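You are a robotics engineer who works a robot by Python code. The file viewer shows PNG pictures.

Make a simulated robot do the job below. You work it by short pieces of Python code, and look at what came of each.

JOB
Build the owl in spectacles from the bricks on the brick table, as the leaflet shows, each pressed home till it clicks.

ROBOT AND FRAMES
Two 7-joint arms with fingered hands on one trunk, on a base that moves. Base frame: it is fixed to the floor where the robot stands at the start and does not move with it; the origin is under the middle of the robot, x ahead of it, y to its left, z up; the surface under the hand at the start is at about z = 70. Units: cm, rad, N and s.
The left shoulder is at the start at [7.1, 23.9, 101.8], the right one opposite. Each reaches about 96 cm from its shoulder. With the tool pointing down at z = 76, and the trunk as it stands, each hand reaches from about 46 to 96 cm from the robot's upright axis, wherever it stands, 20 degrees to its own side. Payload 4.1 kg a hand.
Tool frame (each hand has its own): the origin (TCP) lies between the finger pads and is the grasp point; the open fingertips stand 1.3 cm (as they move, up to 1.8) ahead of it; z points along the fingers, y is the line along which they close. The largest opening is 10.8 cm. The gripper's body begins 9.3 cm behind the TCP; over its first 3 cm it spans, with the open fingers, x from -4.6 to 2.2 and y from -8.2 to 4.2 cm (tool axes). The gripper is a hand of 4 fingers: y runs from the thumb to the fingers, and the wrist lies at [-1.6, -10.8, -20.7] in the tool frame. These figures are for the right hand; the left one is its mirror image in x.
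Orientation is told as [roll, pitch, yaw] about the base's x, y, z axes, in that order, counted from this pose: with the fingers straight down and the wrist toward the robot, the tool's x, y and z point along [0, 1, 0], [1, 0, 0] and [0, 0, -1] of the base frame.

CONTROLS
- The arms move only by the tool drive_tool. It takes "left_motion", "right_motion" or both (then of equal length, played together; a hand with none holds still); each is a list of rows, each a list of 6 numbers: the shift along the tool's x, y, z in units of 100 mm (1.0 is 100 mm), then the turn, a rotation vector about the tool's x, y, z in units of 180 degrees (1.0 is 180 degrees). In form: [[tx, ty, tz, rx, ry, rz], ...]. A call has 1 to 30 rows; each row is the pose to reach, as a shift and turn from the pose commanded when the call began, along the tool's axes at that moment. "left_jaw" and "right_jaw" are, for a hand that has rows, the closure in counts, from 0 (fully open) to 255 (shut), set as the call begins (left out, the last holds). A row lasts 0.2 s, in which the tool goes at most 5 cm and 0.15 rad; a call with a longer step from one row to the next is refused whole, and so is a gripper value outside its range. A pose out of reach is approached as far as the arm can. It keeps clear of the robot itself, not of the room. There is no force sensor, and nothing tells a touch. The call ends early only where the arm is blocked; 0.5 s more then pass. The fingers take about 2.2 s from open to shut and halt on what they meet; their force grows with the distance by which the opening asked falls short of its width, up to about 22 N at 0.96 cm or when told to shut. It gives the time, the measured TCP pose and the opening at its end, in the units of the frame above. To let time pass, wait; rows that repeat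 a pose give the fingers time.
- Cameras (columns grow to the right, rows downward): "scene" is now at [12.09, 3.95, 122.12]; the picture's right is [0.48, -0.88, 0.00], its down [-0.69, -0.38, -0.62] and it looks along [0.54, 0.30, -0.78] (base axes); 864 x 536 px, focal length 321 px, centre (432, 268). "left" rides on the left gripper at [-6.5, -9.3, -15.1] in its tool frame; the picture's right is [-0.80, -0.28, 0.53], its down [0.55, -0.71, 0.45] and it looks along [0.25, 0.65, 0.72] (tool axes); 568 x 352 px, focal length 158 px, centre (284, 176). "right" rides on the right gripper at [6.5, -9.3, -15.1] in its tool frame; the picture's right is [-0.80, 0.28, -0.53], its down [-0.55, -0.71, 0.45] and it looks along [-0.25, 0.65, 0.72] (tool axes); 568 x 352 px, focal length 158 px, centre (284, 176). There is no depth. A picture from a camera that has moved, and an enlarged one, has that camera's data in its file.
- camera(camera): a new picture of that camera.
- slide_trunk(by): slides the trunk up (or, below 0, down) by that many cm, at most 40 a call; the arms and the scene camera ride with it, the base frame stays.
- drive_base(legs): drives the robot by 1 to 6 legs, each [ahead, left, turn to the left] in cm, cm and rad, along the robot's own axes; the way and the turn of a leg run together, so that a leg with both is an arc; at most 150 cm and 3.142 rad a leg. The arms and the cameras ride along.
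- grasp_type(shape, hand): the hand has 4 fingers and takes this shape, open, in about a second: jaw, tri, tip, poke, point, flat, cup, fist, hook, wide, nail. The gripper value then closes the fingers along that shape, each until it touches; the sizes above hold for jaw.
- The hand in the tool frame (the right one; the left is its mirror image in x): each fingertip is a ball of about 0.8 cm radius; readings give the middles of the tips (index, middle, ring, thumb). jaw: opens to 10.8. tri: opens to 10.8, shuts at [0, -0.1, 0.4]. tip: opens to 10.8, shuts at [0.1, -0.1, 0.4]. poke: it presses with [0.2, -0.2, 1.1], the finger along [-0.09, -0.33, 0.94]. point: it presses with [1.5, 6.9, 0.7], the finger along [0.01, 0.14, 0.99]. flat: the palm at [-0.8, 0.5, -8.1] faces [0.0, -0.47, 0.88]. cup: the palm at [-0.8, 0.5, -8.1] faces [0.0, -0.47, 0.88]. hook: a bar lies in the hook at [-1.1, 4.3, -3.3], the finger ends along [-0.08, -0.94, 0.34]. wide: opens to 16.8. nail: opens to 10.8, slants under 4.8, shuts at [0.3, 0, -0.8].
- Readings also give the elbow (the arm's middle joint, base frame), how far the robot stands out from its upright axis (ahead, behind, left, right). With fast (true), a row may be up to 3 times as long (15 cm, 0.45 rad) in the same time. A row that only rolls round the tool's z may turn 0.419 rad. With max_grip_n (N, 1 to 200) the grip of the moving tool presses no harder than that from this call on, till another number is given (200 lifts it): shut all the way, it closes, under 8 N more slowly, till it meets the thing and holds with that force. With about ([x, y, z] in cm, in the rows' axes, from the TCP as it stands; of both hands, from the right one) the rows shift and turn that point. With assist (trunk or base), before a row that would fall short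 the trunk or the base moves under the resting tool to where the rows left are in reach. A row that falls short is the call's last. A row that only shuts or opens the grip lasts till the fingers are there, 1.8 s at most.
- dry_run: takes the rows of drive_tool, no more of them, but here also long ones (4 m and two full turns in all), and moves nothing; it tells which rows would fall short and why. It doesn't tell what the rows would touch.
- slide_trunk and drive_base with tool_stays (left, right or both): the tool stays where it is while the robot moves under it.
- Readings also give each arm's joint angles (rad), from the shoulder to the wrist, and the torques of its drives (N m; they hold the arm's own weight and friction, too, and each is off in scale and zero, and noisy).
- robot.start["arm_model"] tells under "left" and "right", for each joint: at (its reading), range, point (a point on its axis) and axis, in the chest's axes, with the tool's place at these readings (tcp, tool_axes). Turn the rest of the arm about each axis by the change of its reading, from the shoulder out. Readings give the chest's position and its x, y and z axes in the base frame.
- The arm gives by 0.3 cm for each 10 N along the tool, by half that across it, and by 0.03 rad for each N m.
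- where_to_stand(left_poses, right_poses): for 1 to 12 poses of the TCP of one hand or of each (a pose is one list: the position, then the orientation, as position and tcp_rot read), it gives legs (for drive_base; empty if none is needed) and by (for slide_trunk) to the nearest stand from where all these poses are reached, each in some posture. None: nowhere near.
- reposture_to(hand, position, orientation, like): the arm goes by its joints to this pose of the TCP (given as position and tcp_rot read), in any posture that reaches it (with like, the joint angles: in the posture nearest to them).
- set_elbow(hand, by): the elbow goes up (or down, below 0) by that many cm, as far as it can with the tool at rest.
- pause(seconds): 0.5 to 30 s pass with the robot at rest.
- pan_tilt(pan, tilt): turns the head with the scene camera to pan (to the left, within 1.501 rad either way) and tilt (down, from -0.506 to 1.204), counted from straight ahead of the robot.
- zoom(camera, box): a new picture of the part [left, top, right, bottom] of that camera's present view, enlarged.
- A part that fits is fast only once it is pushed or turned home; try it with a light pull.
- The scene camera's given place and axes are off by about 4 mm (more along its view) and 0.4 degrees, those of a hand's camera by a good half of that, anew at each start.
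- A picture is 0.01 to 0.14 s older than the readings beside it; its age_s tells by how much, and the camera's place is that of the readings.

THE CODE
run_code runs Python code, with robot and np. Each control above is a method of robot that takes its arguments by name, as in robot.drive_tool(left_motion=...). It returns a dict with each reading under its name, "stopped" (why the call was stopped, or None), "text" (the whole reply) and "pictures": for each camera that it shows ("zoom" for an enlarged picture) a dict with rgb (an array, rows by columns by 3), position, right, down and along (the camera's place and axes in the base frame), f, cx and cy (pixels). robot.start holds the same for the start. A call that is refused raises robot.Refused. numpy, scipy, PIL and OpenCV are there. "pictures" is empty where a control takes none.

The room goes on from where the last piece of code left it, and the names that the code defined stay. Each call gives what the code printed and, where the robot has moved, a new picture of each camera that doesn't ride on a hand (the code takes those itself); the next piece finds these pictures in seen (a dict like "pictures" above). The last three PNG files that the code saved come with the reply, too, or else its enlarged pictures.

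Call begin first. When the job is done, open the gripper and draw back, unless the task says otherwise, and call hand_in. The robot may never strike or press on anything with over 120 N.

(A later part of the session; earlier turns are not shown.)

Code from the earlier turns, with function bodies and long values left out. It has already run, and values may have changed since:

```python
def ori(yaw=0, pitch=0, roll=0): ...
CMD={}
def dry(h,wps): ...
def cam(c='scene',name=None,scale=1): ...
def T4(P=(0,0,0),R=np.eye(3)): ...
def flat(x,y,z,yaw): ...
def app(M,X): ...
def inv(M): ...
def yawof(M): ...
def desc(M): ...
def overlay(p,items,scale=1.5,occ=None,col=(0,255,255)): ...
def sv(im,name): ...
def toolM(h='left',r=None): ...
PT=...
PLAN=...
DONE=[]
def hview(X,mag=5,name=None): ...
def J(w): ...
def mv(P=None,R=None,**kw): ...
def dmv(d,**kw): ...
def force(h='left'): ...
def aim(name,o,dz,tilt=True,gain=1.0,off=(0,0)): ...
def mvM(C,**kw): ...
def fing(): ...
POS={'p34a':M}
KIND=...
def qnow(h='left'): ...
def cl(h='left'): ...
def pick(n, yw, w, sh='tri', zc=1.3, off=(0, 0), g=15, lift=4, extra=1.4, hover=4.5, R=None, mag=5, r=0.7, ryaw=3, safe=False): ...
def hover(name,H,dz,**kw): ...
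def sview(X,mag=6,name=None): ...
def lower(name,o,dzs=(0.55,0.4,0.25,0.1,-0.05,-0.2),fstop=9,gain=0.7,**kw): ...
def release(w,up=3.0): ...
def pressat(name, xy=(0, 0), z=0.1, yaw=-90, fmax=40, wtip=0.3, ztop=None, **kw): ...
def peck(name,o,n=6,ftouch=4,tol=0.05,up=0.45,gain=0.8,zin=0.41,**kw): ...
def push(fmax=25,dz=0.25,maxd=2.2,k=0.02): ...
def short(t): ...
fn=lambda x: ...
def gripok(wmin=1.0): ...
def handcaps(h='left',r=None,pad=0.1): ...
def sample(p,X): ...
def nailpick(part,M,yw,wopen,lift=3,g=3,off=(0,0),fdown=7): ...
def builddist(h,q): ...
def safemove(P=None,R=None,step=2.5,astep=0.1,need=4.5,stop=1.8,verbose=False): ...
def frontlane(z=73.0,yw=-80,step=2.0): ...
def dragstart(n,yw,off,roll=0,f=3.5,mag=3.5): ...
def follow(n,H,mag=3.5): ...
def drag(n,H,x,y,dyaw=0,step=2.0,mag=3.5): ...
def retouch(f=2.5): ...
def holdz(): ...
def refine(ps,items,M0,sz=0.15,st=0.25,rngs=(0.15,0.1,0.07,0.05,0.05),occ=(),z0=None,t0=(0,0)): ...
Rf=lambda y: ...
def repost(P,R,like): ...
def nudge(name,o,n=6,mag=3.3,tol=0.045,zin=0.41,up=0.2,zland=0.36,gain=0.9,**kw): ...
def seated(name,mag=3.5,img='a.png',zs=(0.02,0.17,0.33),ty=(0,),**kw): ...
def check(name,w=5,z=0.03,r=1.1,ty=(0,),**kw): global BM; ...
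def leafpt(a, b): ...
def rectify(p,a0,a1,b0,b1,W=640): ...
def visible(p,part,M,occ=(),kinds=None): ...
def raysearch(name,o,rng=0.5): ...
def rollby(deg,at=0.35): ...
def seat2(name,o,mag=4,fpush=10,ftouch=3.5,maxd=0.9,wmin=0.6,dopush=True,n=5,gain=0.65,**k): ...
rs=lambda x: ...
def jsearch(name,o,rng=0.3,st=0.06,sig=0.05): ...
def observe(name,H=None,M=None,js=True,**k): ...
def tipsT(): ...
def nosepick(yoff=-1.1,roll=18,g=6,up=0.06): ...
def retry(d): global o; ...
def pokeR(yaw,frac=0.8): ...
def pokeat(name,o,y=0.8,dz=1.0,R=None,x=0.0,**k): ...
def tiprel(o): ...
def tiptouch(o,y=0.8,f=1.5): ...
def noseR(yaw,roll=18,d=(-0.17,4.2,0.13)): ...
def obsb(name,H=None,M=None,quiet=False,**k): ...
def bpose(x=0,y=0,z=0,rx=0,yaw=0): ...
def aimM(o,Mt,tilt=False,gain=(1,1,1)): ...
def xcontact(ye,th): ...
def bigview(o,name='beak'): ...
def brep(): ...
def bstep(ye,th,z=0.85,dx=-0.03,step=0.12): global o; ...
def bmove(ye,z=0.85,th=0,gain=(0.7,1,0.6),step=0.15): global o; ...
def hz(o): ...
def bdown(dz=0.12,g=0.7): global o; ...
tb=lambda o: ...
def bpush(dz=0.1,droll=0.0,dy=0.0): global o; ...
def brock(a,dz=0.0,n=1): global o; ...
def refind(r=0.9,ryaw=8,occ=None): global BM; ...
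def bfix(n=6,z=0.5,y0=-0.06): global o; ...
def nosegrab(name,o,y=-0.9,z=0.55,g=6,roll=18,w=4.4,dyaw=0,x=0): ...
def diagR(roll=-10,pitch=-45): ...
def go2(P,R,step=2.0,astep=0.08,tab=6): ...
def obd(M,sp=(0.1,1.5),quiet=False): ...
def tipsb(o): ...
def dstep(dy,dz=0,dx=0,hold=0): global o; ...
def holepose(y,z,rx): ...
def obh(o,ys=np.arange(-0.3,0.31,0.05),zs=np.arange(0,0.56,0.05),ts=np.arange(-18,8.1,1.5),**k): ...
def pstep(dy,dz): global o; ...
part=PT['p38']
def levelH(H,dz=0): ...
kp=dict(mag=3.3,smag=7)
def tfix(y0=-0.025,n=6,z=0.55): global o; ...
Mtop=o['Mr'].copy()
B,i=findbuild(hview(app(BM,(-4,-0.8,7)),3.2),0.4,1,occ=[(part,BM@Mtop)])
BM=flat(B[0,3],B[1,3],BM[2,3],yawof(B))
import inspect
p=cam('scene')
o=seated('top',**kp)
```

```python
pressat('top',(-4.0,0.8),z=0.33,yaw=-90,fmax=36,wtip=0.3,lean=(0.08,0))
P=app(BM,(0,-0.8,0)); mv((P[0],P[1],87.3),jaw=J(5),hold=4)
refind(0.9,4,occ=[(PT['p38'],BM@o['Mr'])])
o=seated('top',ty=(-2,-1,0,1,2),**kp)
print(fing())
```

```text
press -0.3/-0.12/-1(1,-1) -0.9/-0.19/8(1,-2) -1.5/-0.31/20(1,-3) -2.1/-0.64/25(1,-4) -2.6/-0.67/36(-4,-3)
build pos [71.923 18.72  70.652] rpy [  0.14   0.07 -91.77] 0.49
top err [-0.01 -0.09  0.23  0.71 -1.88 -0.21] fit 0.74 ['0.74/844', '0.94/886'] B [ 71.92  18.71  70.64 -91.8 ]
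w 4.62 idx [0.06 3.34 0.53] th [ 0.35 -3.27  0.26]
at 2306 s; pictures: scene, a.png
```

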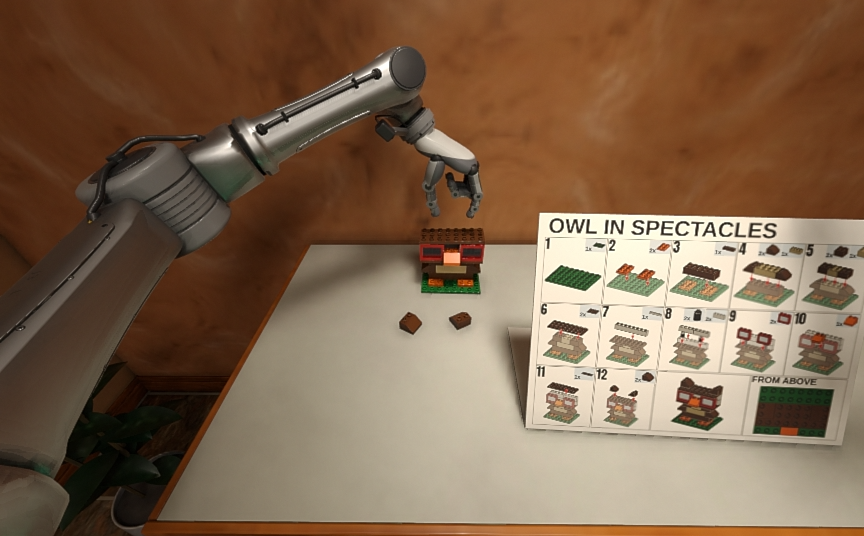

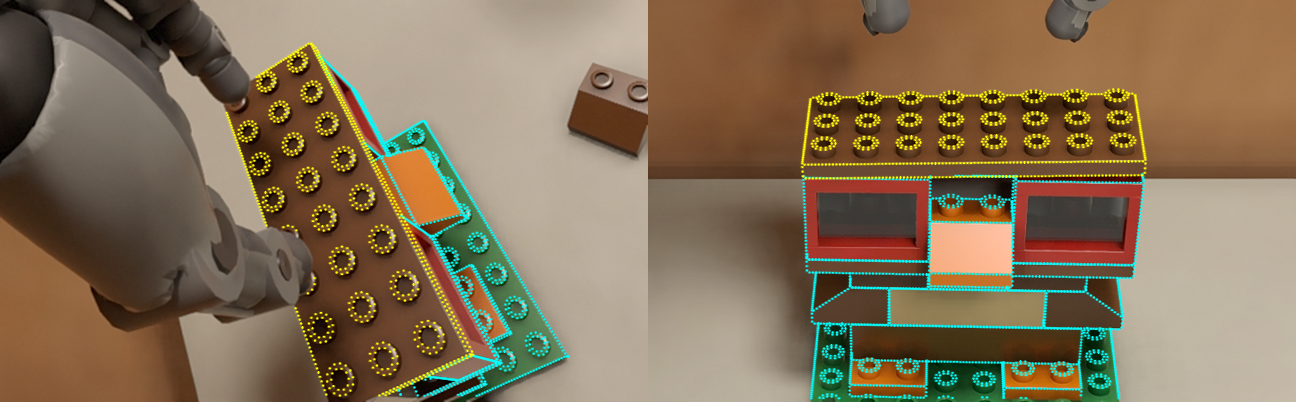

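```python
pressat('top',(4.0,0.8),z=0.35,yaw=-90,fmax=38,wtip=0.3,lean=(0.06,0))
print(cl())
P=app(BM,(0,-0.8,0)); mv((P[0],P[1],87.3),jaw=J(5),hold=4)
refind(0.9,4,occ=[(PT['p38'],BM@o['Mr'])])
o=seated('top',ty=(-2,-1,0,1,2),**kp)
print(fing())
```

```text
press -0.3/0.04/5(0,-1) -0.9/-0.24/11(-1,-2) -1.5/-0.58/19(2,-1) -2.1/-0.68/25(1,-1) -2.6/-0.63/35(1,-3) -2.8/-0.65/40(0,1)
{'leaf': (np.float64(14.3), 'hand'), 'wall': np.float64(6.2), 'table': np.float64(17.9)}
build pos [71.95  18.769 70.647] rpy [  0.08   0.08 -91.71] 0.47
top err [-0.01 -0.06  0.08  0.66  0.41 -0.1 ] fit 0.72 ['0.70/859', '0.94/886'] B [ 71.95  18.76  70.63 -91.77]
w 5.04 idx [0.01 3.25 0.4 ] th [ 0.27 -3.45  0.35]
at 2320 s; pictures: scene, a.png
```

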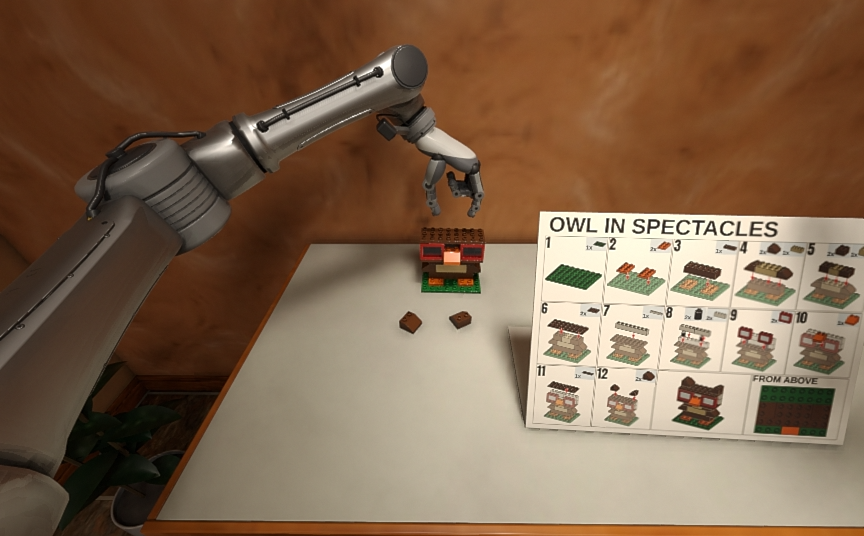

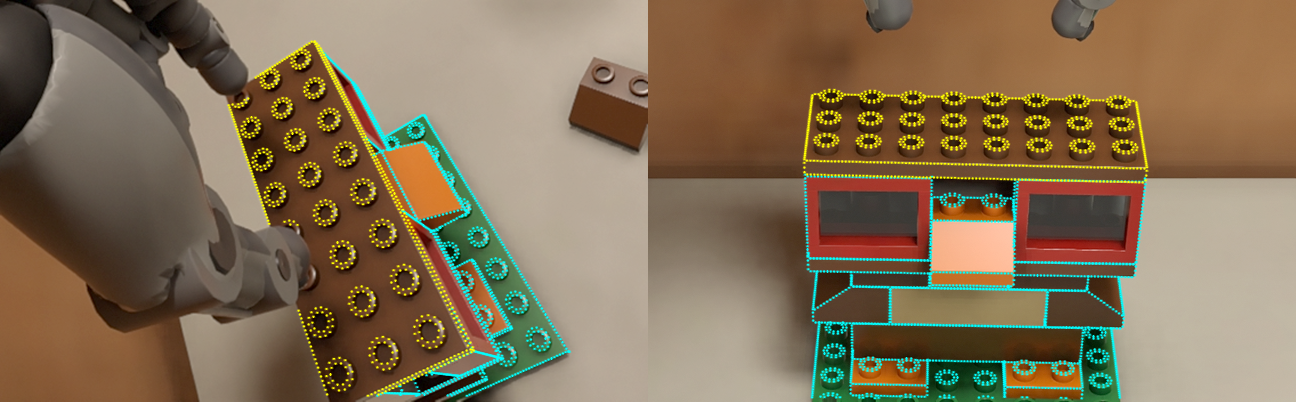

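```python
pressat('top',(-3.2,0.3),z=0.1,yaw=-90,fmax=42,wtip=0.3,lean=(0.04,0))
P=app(BM,(0,-0.8,0)); mv((P[0],P[1],87.3),jaw=J(5),hold=4)
refind(0.9,4,occ=[(PT['p38'],BM@o['Mr'])])
o=seated('top',ty=(-0.5,0,0.5),**kp)
print(fing())
```

```text
press -0.3/0.17/9(0,-2) -0.9/0.12/19(-1,-4) -1.5/0.07/26(0,-5) -2.1/-0.24/32(2,3) -2.5/-0.25/39(0,5) -2.7/-0.21/44(-3,7)
build pos [72.075 18.498 70.666] rpy [ -0.05   0.13 -91.46] 0.51
top err [-0.01 -0.06  0.02  0.7  -0.1  -0.1 ] fit 0.71 ['0.70/850', '0.92/886'] B [ 72.08  18.48  70.65 -91.67]
w 4.66 idx [0.01 3.2  0.4 ] th [ 0.3  -3.4   0.26]
at 2333 s; pictures: scene, a.png
```

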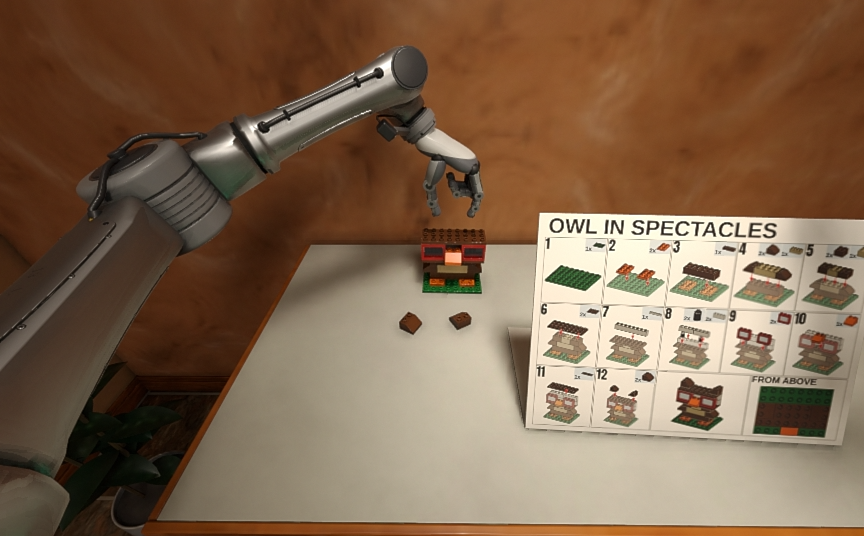

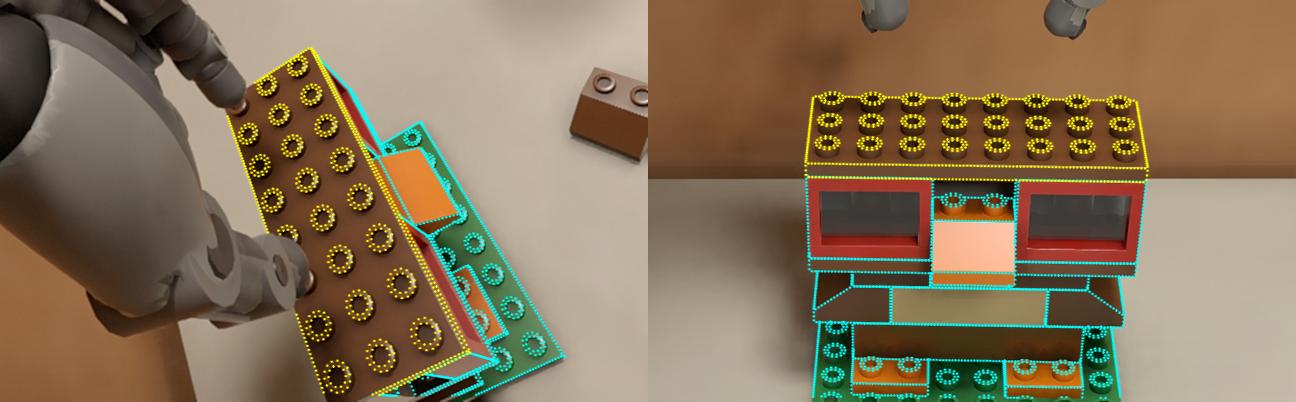

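```python
pressat('top',(3.2,0.8),z=0.05,yaw=-90,fmax=38,wtip=1.3,lean=(0.04,0))
P=app(BM,(0,-0.8,0)); mv((P[0],P[1],87.3),jaw=J(5),hold=4)
refind(0.9,4,occ=[(PT['p38'],BM@o['Mr'])])
o=seated('top',ty=(-0.5,0,0.5),**kp)
p=sview(app(BM,(0,-2,9)),9,'b.png')
```

```text
press -0.3/-0.07/0(0,0) -0.9/-0.25/12(-2,-0) -1.5/-0.28/20(3,1) -2.1/-0.23/33(0,-3) -2.3/-0.28/37(2,-4)
build pos [71.956 18.417 70.635] rpy [  0.09   0.18 -91.42] 0.49
top err [-0.01 -0.07  0.03  0.68 -0.01 -0.14] fit 0.72 ['0.71/852', '0.93/886'] B [ 71.96  18.4   70.6  -91.56]
at 2344 s; pictures: scene, a.png, b.png
```

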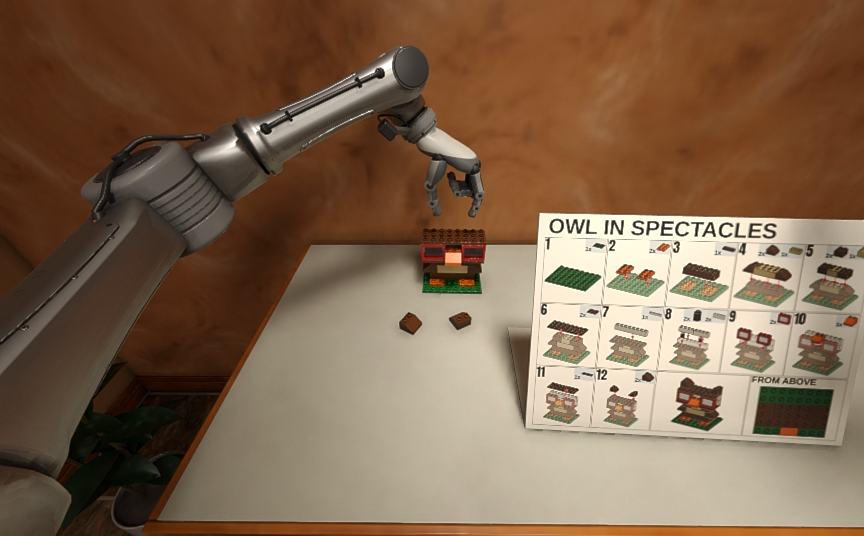

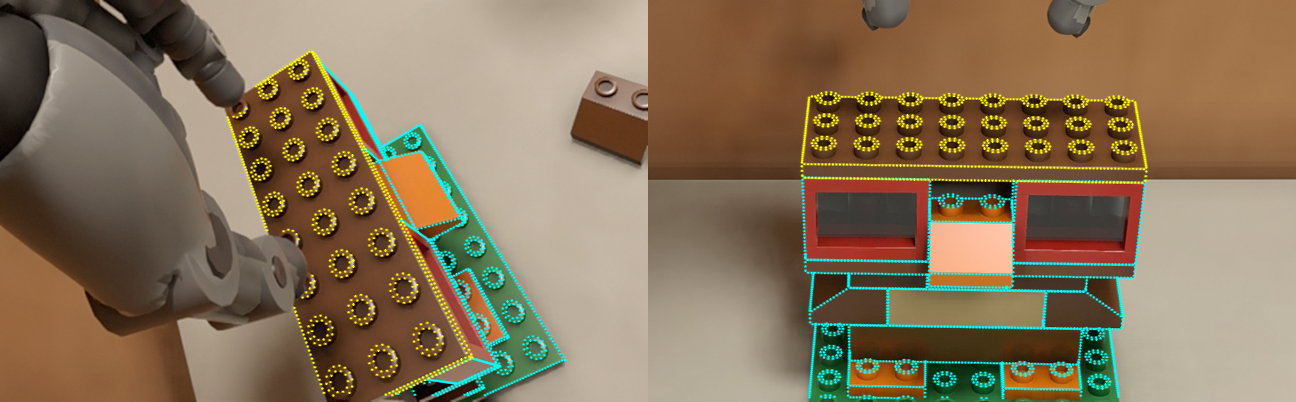

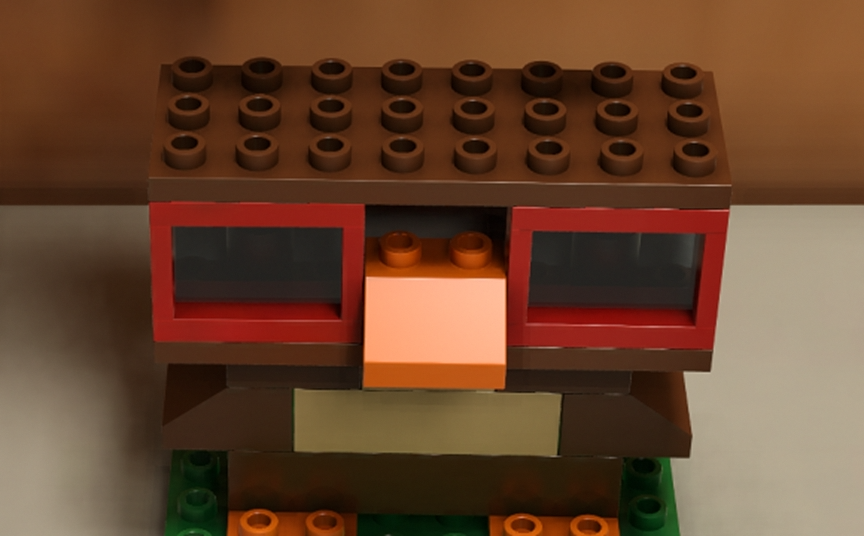

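```python
DONE.append('top')
r=robot.zoom(camera='scene',box=[590,355,734,444]); sv(r['pictures']['zoom']['rgb'],'a.png')
r=robot.zoom(camera='scene',box=[700,355,844,444]); sv(r['pictures']['zoom']['rgb'],'b.png')
r=robot.zoom(camera='scene',box=[525,355,669,444]); sv(r['pictures']['zoom']['rgb'],'c.png')
```

```text
at 2344 s; pictures: a.png, b.png, c.png
```

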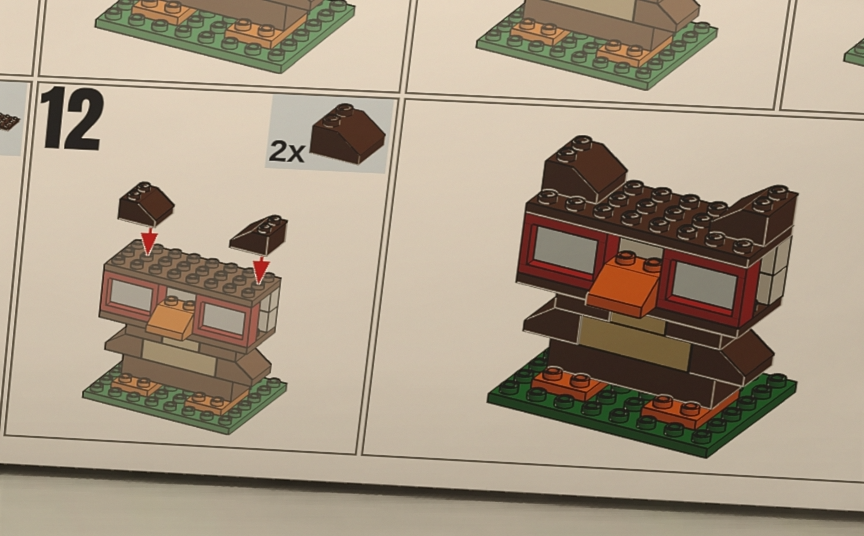

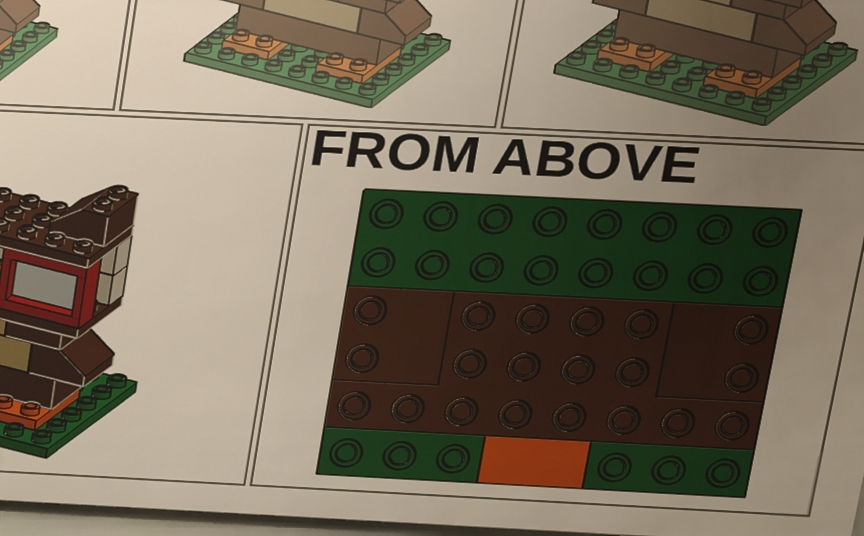

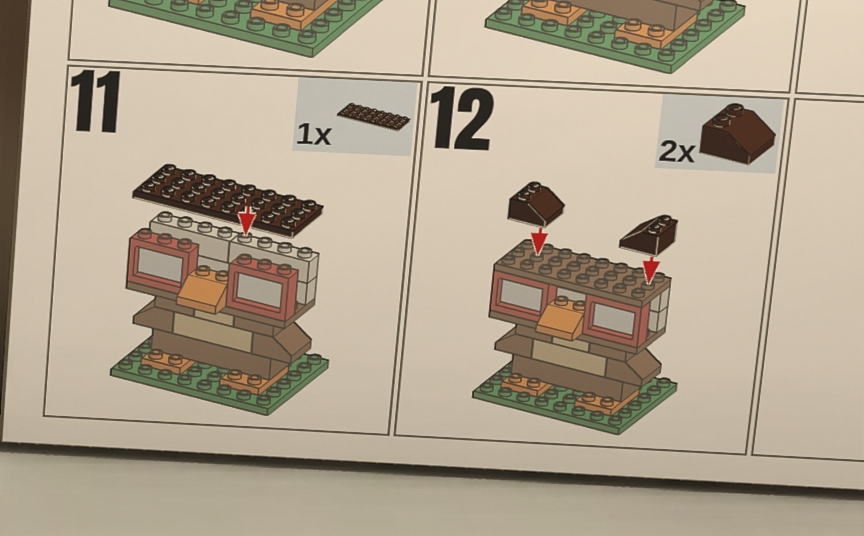

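```python
print(desc(POS['slc']),desc(POS['sld']),KIND['slc'],KIND['sld'])
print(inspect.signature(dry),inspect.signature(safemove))
dmv((0,0,2),step=1.5)
safemove((57.9,26.9,88),ori(-30.6),need=4)
print(cl(),qnow().round(2))
print(dry((57.9,26.9,71.5),ori(-30.6)))
```

```text
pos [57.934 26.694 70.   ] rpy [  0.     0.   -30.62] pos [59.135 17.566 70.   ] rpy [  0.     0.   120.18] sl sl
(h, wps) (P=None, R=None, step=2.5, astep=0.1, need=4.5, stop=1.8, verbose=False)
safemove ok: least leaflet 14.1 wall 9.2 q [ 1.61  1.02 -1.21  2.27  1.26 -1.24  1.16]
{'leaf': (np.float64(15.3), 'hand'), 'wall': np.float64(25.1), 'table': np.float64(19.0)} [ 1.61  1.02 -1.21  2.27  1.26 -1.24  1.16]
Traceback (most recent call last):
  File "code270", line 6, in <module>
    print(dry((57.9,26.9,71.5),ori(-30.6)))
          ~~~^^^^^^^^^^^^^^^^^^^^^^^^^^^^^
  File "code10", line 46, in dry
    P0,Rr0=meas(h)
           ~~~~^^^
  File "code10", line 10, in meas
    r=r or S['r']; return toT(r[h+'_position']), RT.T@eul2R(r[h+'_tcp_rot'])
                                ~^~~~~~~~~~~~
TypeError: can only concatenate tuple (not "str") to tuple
at 2352 s; pictures: scene
```

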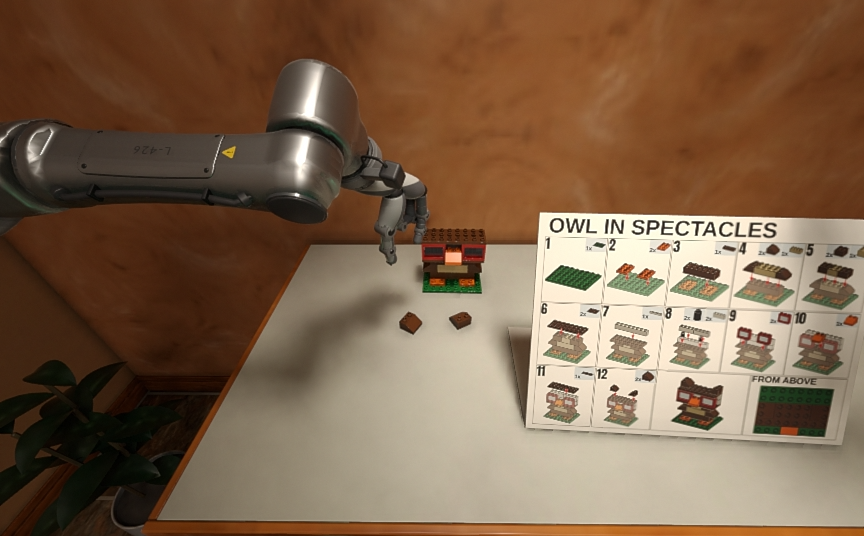

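```python
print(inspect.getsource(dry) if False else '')
res=dry('left',[(np.array((57.9,26.9,76.)),ori(-30.6)),(np.array((57.9,26.9,71.4)),ori(-30.6))]); print(res)
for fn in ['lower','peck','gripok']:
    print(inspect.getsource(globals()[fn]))
```

```text
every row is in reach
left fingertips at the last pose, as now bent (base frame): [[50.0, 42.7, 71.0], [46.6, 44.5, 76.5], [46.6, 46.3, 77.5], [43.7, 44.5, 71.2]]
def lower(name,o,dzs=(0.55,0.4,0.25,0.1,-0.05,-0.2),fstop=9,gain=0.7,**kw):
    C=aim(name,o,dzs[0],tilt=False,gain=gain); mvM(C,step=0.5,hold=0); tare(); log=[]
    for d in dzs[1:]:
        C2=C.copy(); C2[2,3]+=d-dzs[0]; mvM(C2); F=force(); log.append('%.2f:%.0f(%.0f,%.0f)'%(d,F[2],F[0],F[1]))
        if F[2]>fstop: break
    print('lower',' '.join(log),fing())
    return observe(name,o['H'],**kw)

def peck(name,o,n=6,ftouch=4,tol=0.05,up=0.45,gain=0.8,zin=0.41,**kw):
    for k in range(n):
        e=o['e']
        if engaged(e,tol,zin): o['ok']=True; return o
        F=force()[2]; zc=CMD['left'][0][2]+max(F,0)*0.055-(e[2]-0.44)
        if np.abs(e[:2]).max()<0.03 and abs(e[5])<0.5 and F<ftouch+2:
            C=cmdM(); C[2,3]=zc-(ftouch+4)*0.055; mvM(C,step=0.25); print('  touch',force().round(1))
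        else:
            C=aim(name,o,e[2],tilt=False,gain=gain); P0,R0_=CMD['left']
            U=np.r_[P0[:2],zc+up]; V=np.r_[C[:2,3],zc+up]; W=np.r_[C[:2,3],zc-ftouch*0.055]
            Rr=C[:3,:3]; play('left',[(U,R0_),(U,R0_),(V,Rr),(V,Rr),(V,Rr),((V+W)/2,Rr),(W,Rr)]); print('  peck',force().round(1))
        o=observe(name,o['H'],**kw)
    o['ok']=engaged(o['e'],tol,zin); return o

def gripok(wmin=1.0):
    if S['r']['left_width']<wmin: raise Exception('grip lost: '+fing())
at 2352 s; pictures: scene
```

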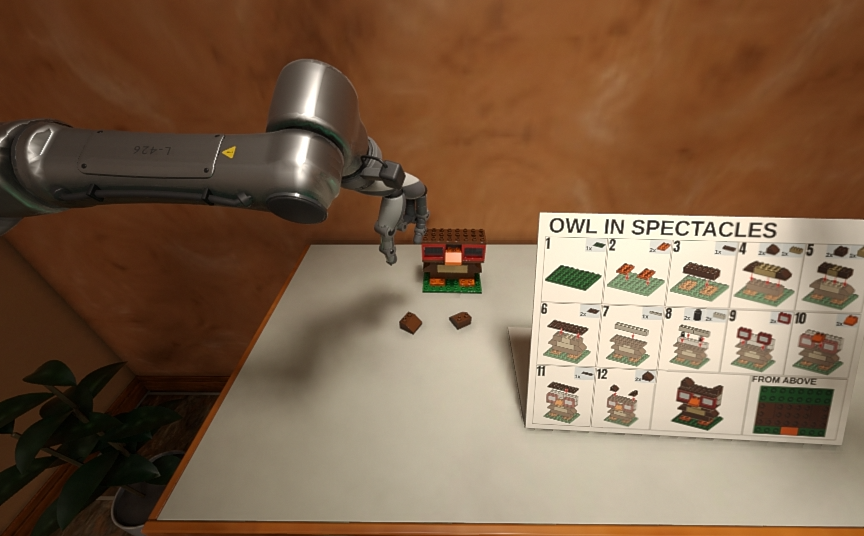

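```python
H=pick('slc',-30.6,3.18,sh='tip',zc=1.15,off=(0,0.45),g=6,lift=3,mag=5)
print(cl())
```

```text
found pos [57.969 26.919 69.95 ] rpy [ -0.    -0.01 -30.46] 0.77 {'leaf': (np.float64(15.1), 'hand'), 'wall': np.float64(24.9), 'table': np.float64(7.1)}
shut w 2.84 idx [-0.05  2.03  0.41] th [ 0.15 -2.18  0.28] [ 0.9 -1.1 -0.7]
H pos [-0.298  0.132  1.748] rpy [179.74   0.2   90.2 ] 0.79
lifted w 2.82 idx [-0.05  2.03  0.41] th [ 0.15 -2.18  0.28] H pos [-0.327  0.085  1.677] rpy [179.24  -0.14  90.24] 0.88
{'leaf': (np.float64(15.5), 'hand'), 'wall': np.float64(24.9), 'table': np.float64(5.6)}
at 2359 s; pictures: scene, a.png
```

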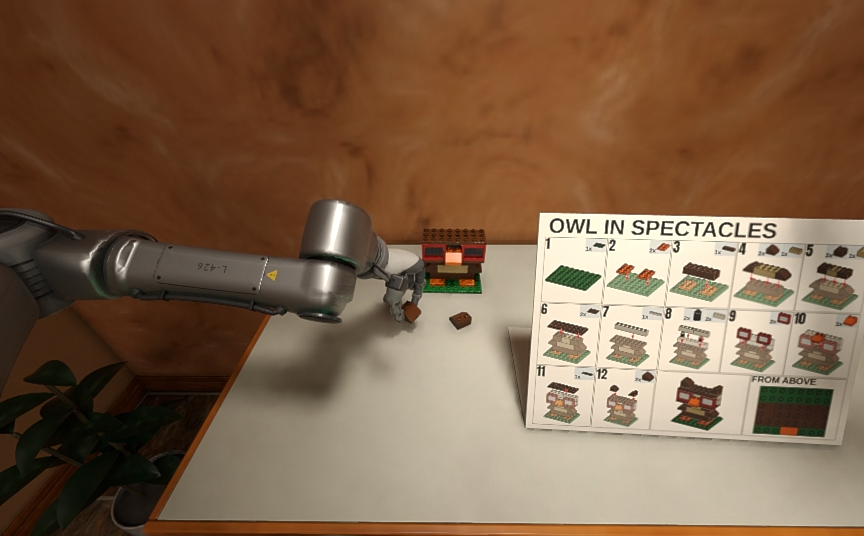

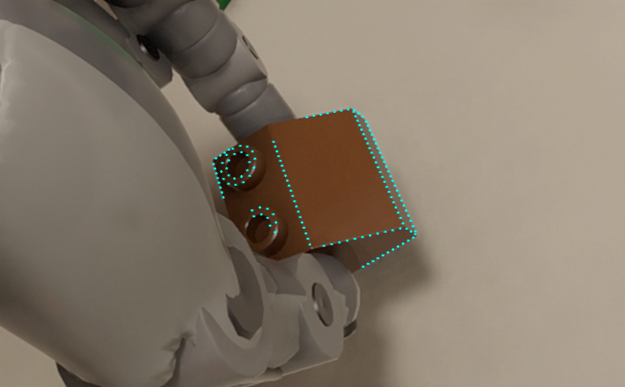

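```python
C=BM@T4((0,0,2.5))@PLAN['earL'][1]@inv(H); print(desc(C))
mv(np.r_[CMD['left'][0][:2],C[2,3]+0.5],step=2); gripok(2.4)
safemove(C[:3,3],ori(-1.5),step=2,need=4); gripok(2.4); print(fing(),cl())
refind(0.9,3,occ=[(PT['sl'],toolM()@H)])
hover('earL',H,1.3,step=1.0,hold=1)
o=obsb('earL',H,smag=9)
```

```text
pos [72.008 23.504 86.341] rpy [179.85  -0.76  88.68]
safemove ok: least leaflet 9.5 wall 11.5 q [ 1.66  0.72 -1.33  1.78  1.13 -1.41  1.43]
w 2.78 idx [-0.05  2.03  0.41] th [ 0.16 -2.35  0.25] {'leaf': (np.float64(9.8), 'hand'), 'wall': np.float64(11.5), 'table': np.float64(17.3)}
build pos [72.207 18.517 70.624] rpy [  0.46  -0.   -91.61] 0.65
earL err [ 0.05  0.11  1.44 -0.2   0.24  0.13] fit 0.83 ['0.90/158', '0.95/65'] B [ 72.15  18.46  70.71 -91.78]
at 2368 s; pictures: scene, a.png
```

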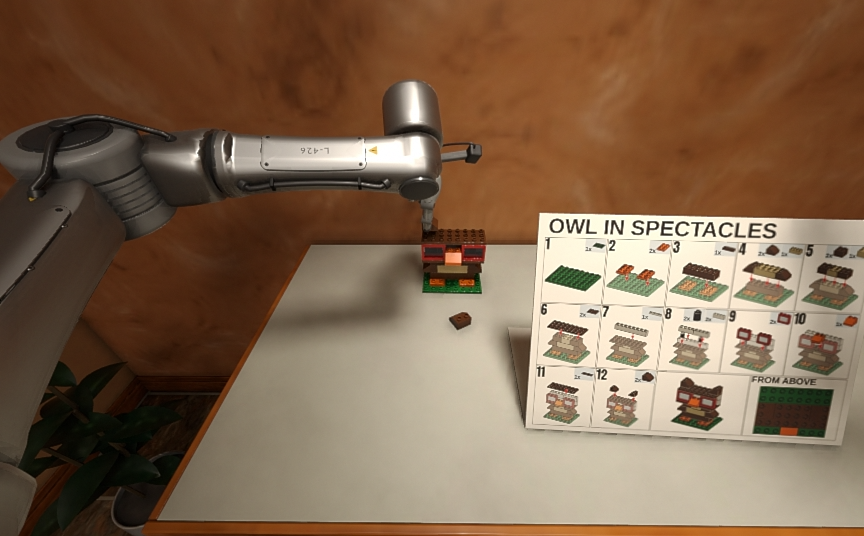

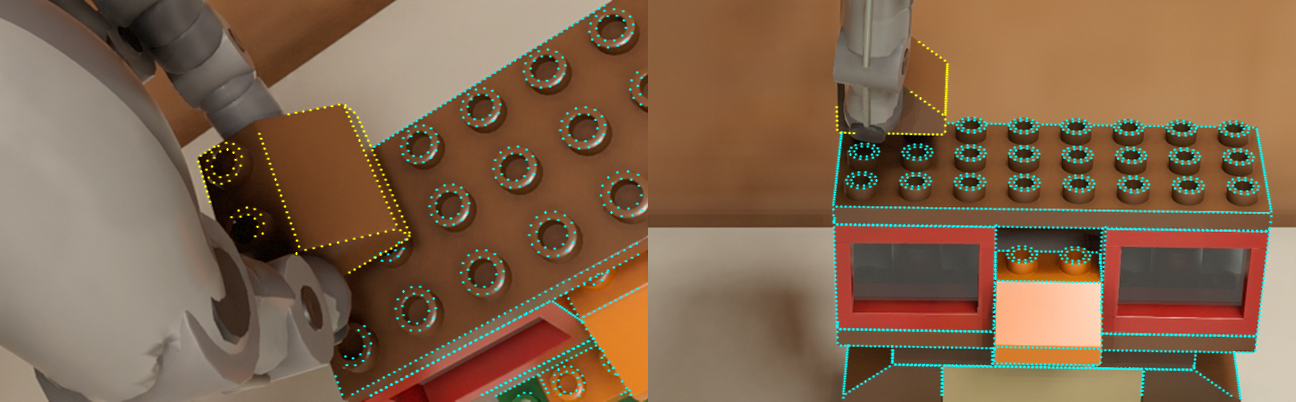

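```python
for n in ('top','earL','earR'):
    PLAN[n]=(PLAN[n][0],T4((0,-0.06,0.02))@PLAN[n][1])
o=obsb('earL',o['H'],smag=9)
mvM(aim('earL',o,0.8,gain=0.8),step=0.6,hold=1); o=obsb('earL',o['H'],smag=9); print(fing())
p=hview(app(BM,(-3.5,0,11.8)),5); sv(overlay(p,[(PT['p38'],o['B']@PLAN['top'][1]),(PT['sl'],o['Mw'])],2.0),'b.png')
```

```text
earL err [ 0.05  0.12  1.43 -0.15  0.43  0.27] fit 0.84 ['0.88/160', '1.00/63'] B [ 72.13  18.46  70.75 -91.69]
earL err [ 0.   -0.08  0.96 -0.04  0.09 -0.15] fit 0.82 ['0.82/160', '0.99/59'] B [ 72.07  18.51  70.64 -91.69]
w 2.78 idx [-0.05  2.03  0.41] th [ 0.16 -2.35  0.25]
at 2369 s; pictures: scene, a.png, b.png
```

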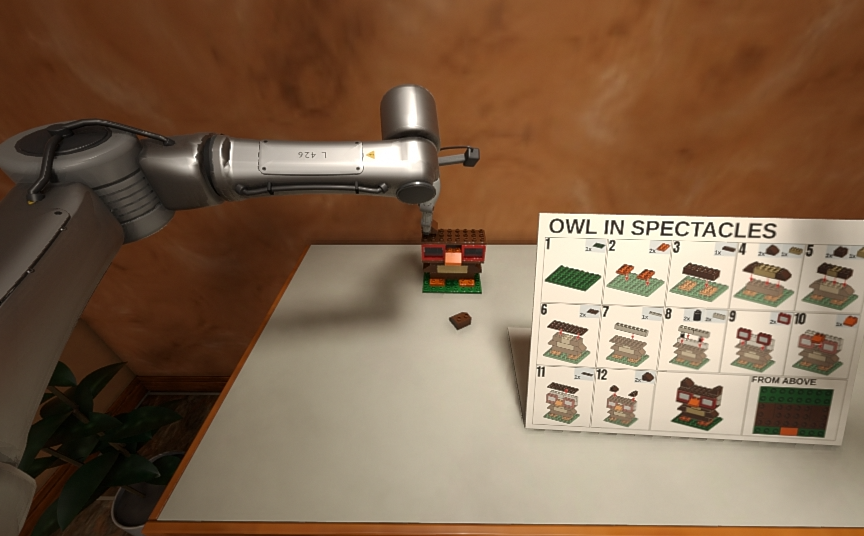

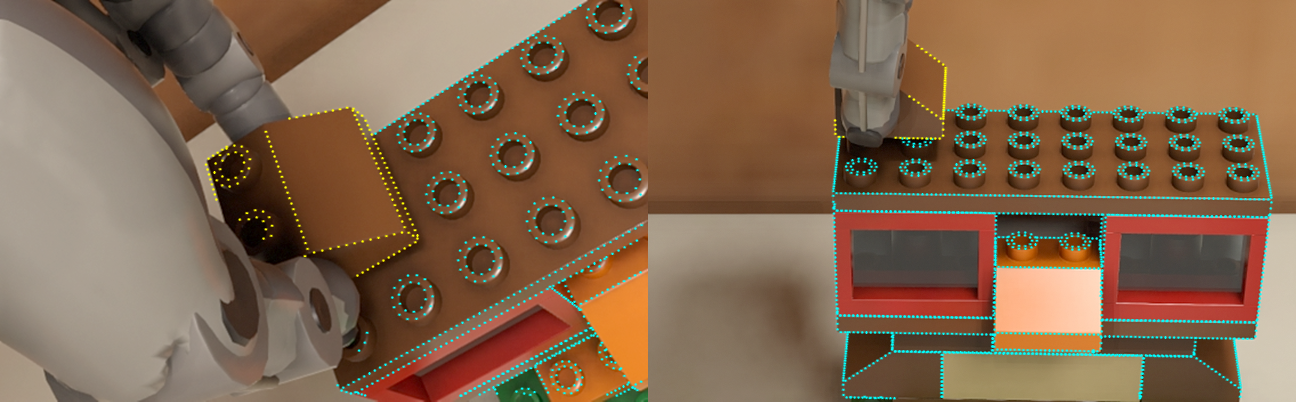

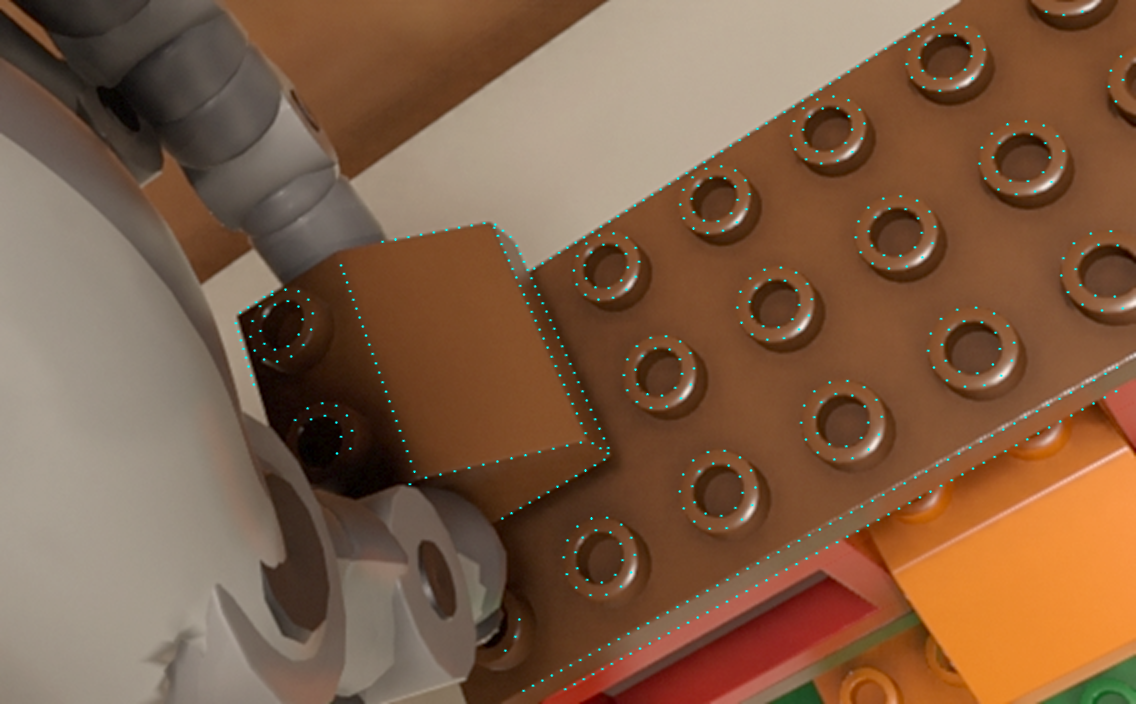

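```python
o=lower('earL',o,fstop=2.6,mag=5,smag=9,gain=0.75); gripok(2.3)
o=peck('earL',o,n=4,mag=5,smag=9,ftouch=3.5,up=0.25,gain=0.65); gripok(2.3); print(o['ok'],fing(),force().round(1))
```

```text
lower 0.40:1(0,1) 0.25:3(1,-1) w 2.84 idx [0.04 2.14 0.41] th [ 0.16 -2.35  0.25]
earL err [-0.01 -0.    0.36  0.06 -1.3   0.24] fit 0.84 ['0.82/163', '0.98/61'] B [ 72.21  18.39  70.7  -91.8 ]
True w 2.84 idx [0.04 2.14 0.41] th [ 0.16 -2.35  0.25] [ 0.9 -0.5  2.8]
at 2371 s; pictures: scene, a.png
```

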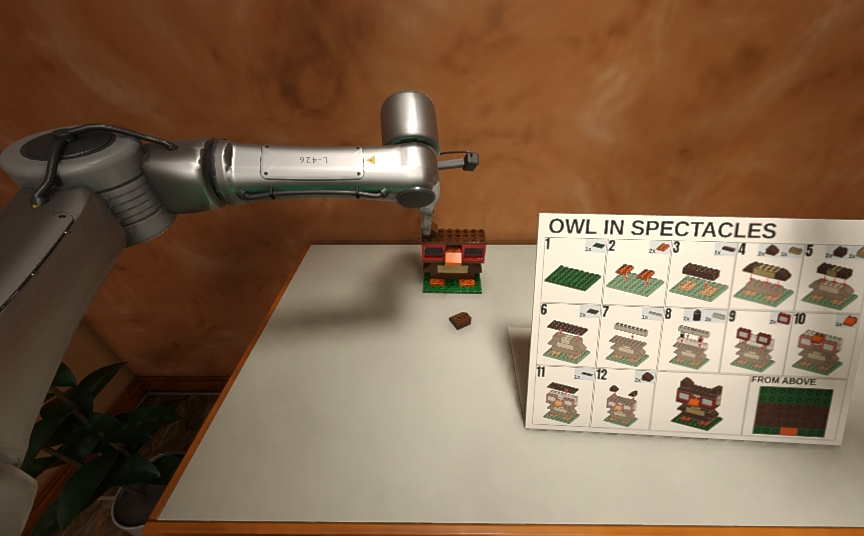

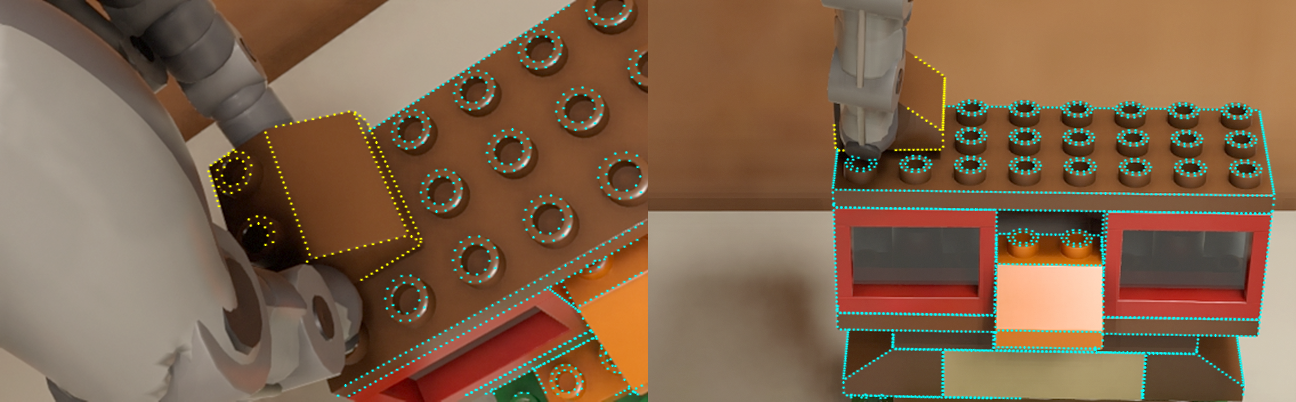

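```python
mv(jaw=255,max_grip_n=12,hold=2); print(fing())
push(13,dz=0.2,maxd=1.0)
o=obsb('earL',M=T4((0,0,0.2))@PLAN['earL'][1],smag=9)
```

```text
w 2.78 idx [-0.16  1.98  0.35] th [ 0.13 -2.24  0.36]
push -0.2/0.13/7(-1,1) -0.4/0.03/9(-1,3) -0.6/-0.06/11(-0,4) -0.8/-0.08/15(0,4) w 2.93 idx [-0.16  1.98  0.35] th [ 0.13 -2.24  0.36]
earL err [-0.01 -0.01  0.23 -0.21 -2.76  0.11] fit 0.84 ['0.78/155', '0.87/83'] B [ 72.2   18.37  70.63 -91.85]
at 2375 s; pictures: scene, a.png
```

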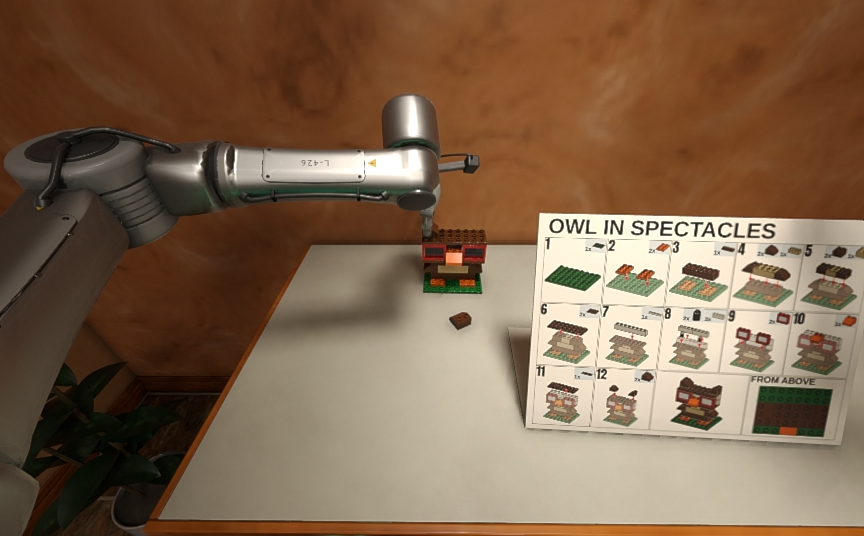

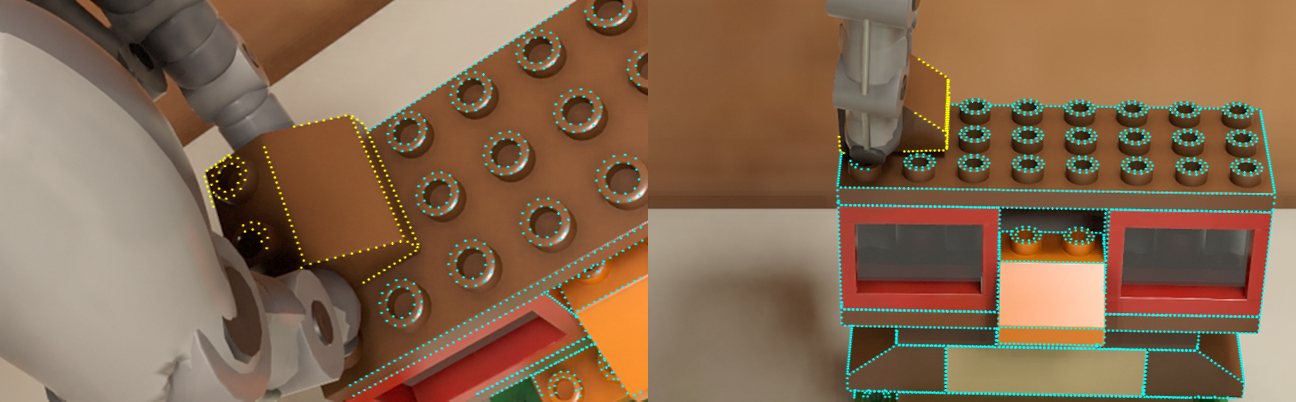

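```python
release(4.6,up=3.5)
refind(0.6,3,occ=[(PT['sl'],BM@o['Mr'])])
pressat('earL',(-0.7,0),z=0.15,yaw=0,fmax=30,wtip=0.1,lean=(0,-0.08))
o=check('earL',w=5,mag=5,ty=(-3,-1.5,0),smag=9); print(cl())
```

```text
build pos [72.037 18.269 70.688] rpy [  0.23  -0.08 -91.87] 0.71
press -0.3/0.06/5(-0,-1) -0.9/-0.03/16(1,-2) -1.5/-0.05/26(-3,-1) -1.7/-0.03/30(-2,-3)
earL err [-0.03  0.02  0.    0.73  0.43  0.42] fit 0.82 ['0.79/219', '0.74/214'] B [ 72.1   18.44  70.68 -93.29]
{'leaf': (np.float64(11.4), 'hand'), 'wall': np.float64(11.2), 'table': np.float64(19.5)}
at 2392 s; pictures: scene, a.png
```

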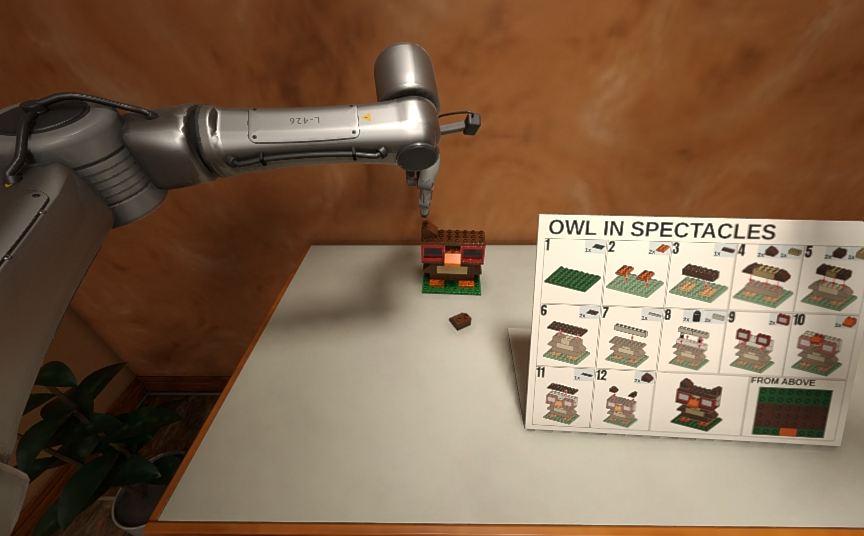

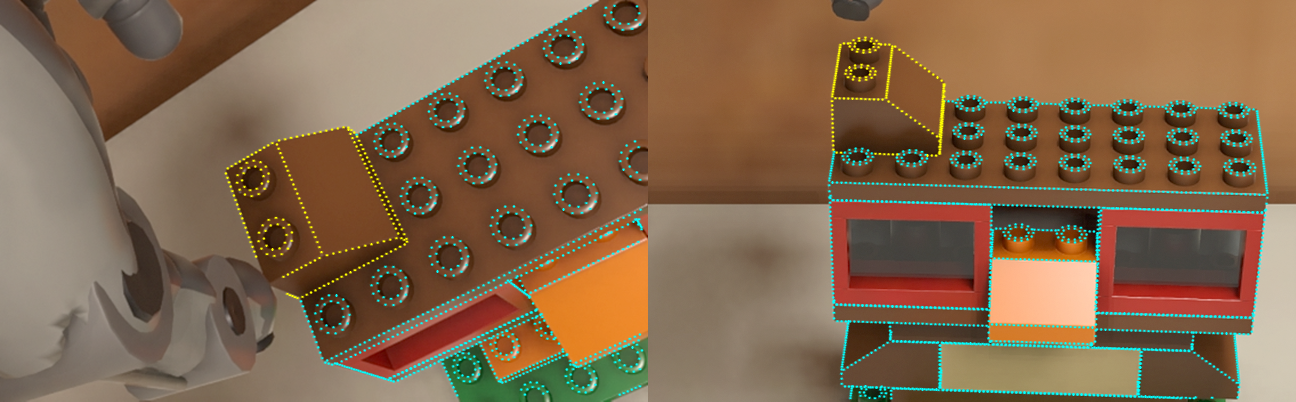

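```python
DONE.append('earL')
safemove((59.1,19,90),ori(-60),need=4)
print(dry('left',[(np.array((58.7,17.4,76.)),ori(-60)),(np.array((58.7,17.4,71.4)),ori(-60))]))
safemove((58.8,17.5,78),ori(-60),need=4); print(cl())
p=sview((62,18,74),3,'b.png')
```

```text
safemove ok: least leaflet 8.0 wall 12.4 q [ 1.62  0.85 -1.12  2.04  1.52 -1.11  0.57]
every row is in reach
left fingertips at the last pose, as now bent (base frame): [[53.0, 32.4, 70.9], [50.9, 35.6, 76.5], [51.8, 37.2, 77.4], [48.2, 37.1, 71.1]]
safemove ok: least leaflet 5.7 wall 23.8 q [ 1.45  0.77 -1.26  2.08  1.22 -1.01  0.67]
{'leaf': (np.float64(5.7), 'hand'), 'wall': np.float64(23.9), 'table': np.float64(9.0)}
at 2403 s; pictures: scene, b.png
```

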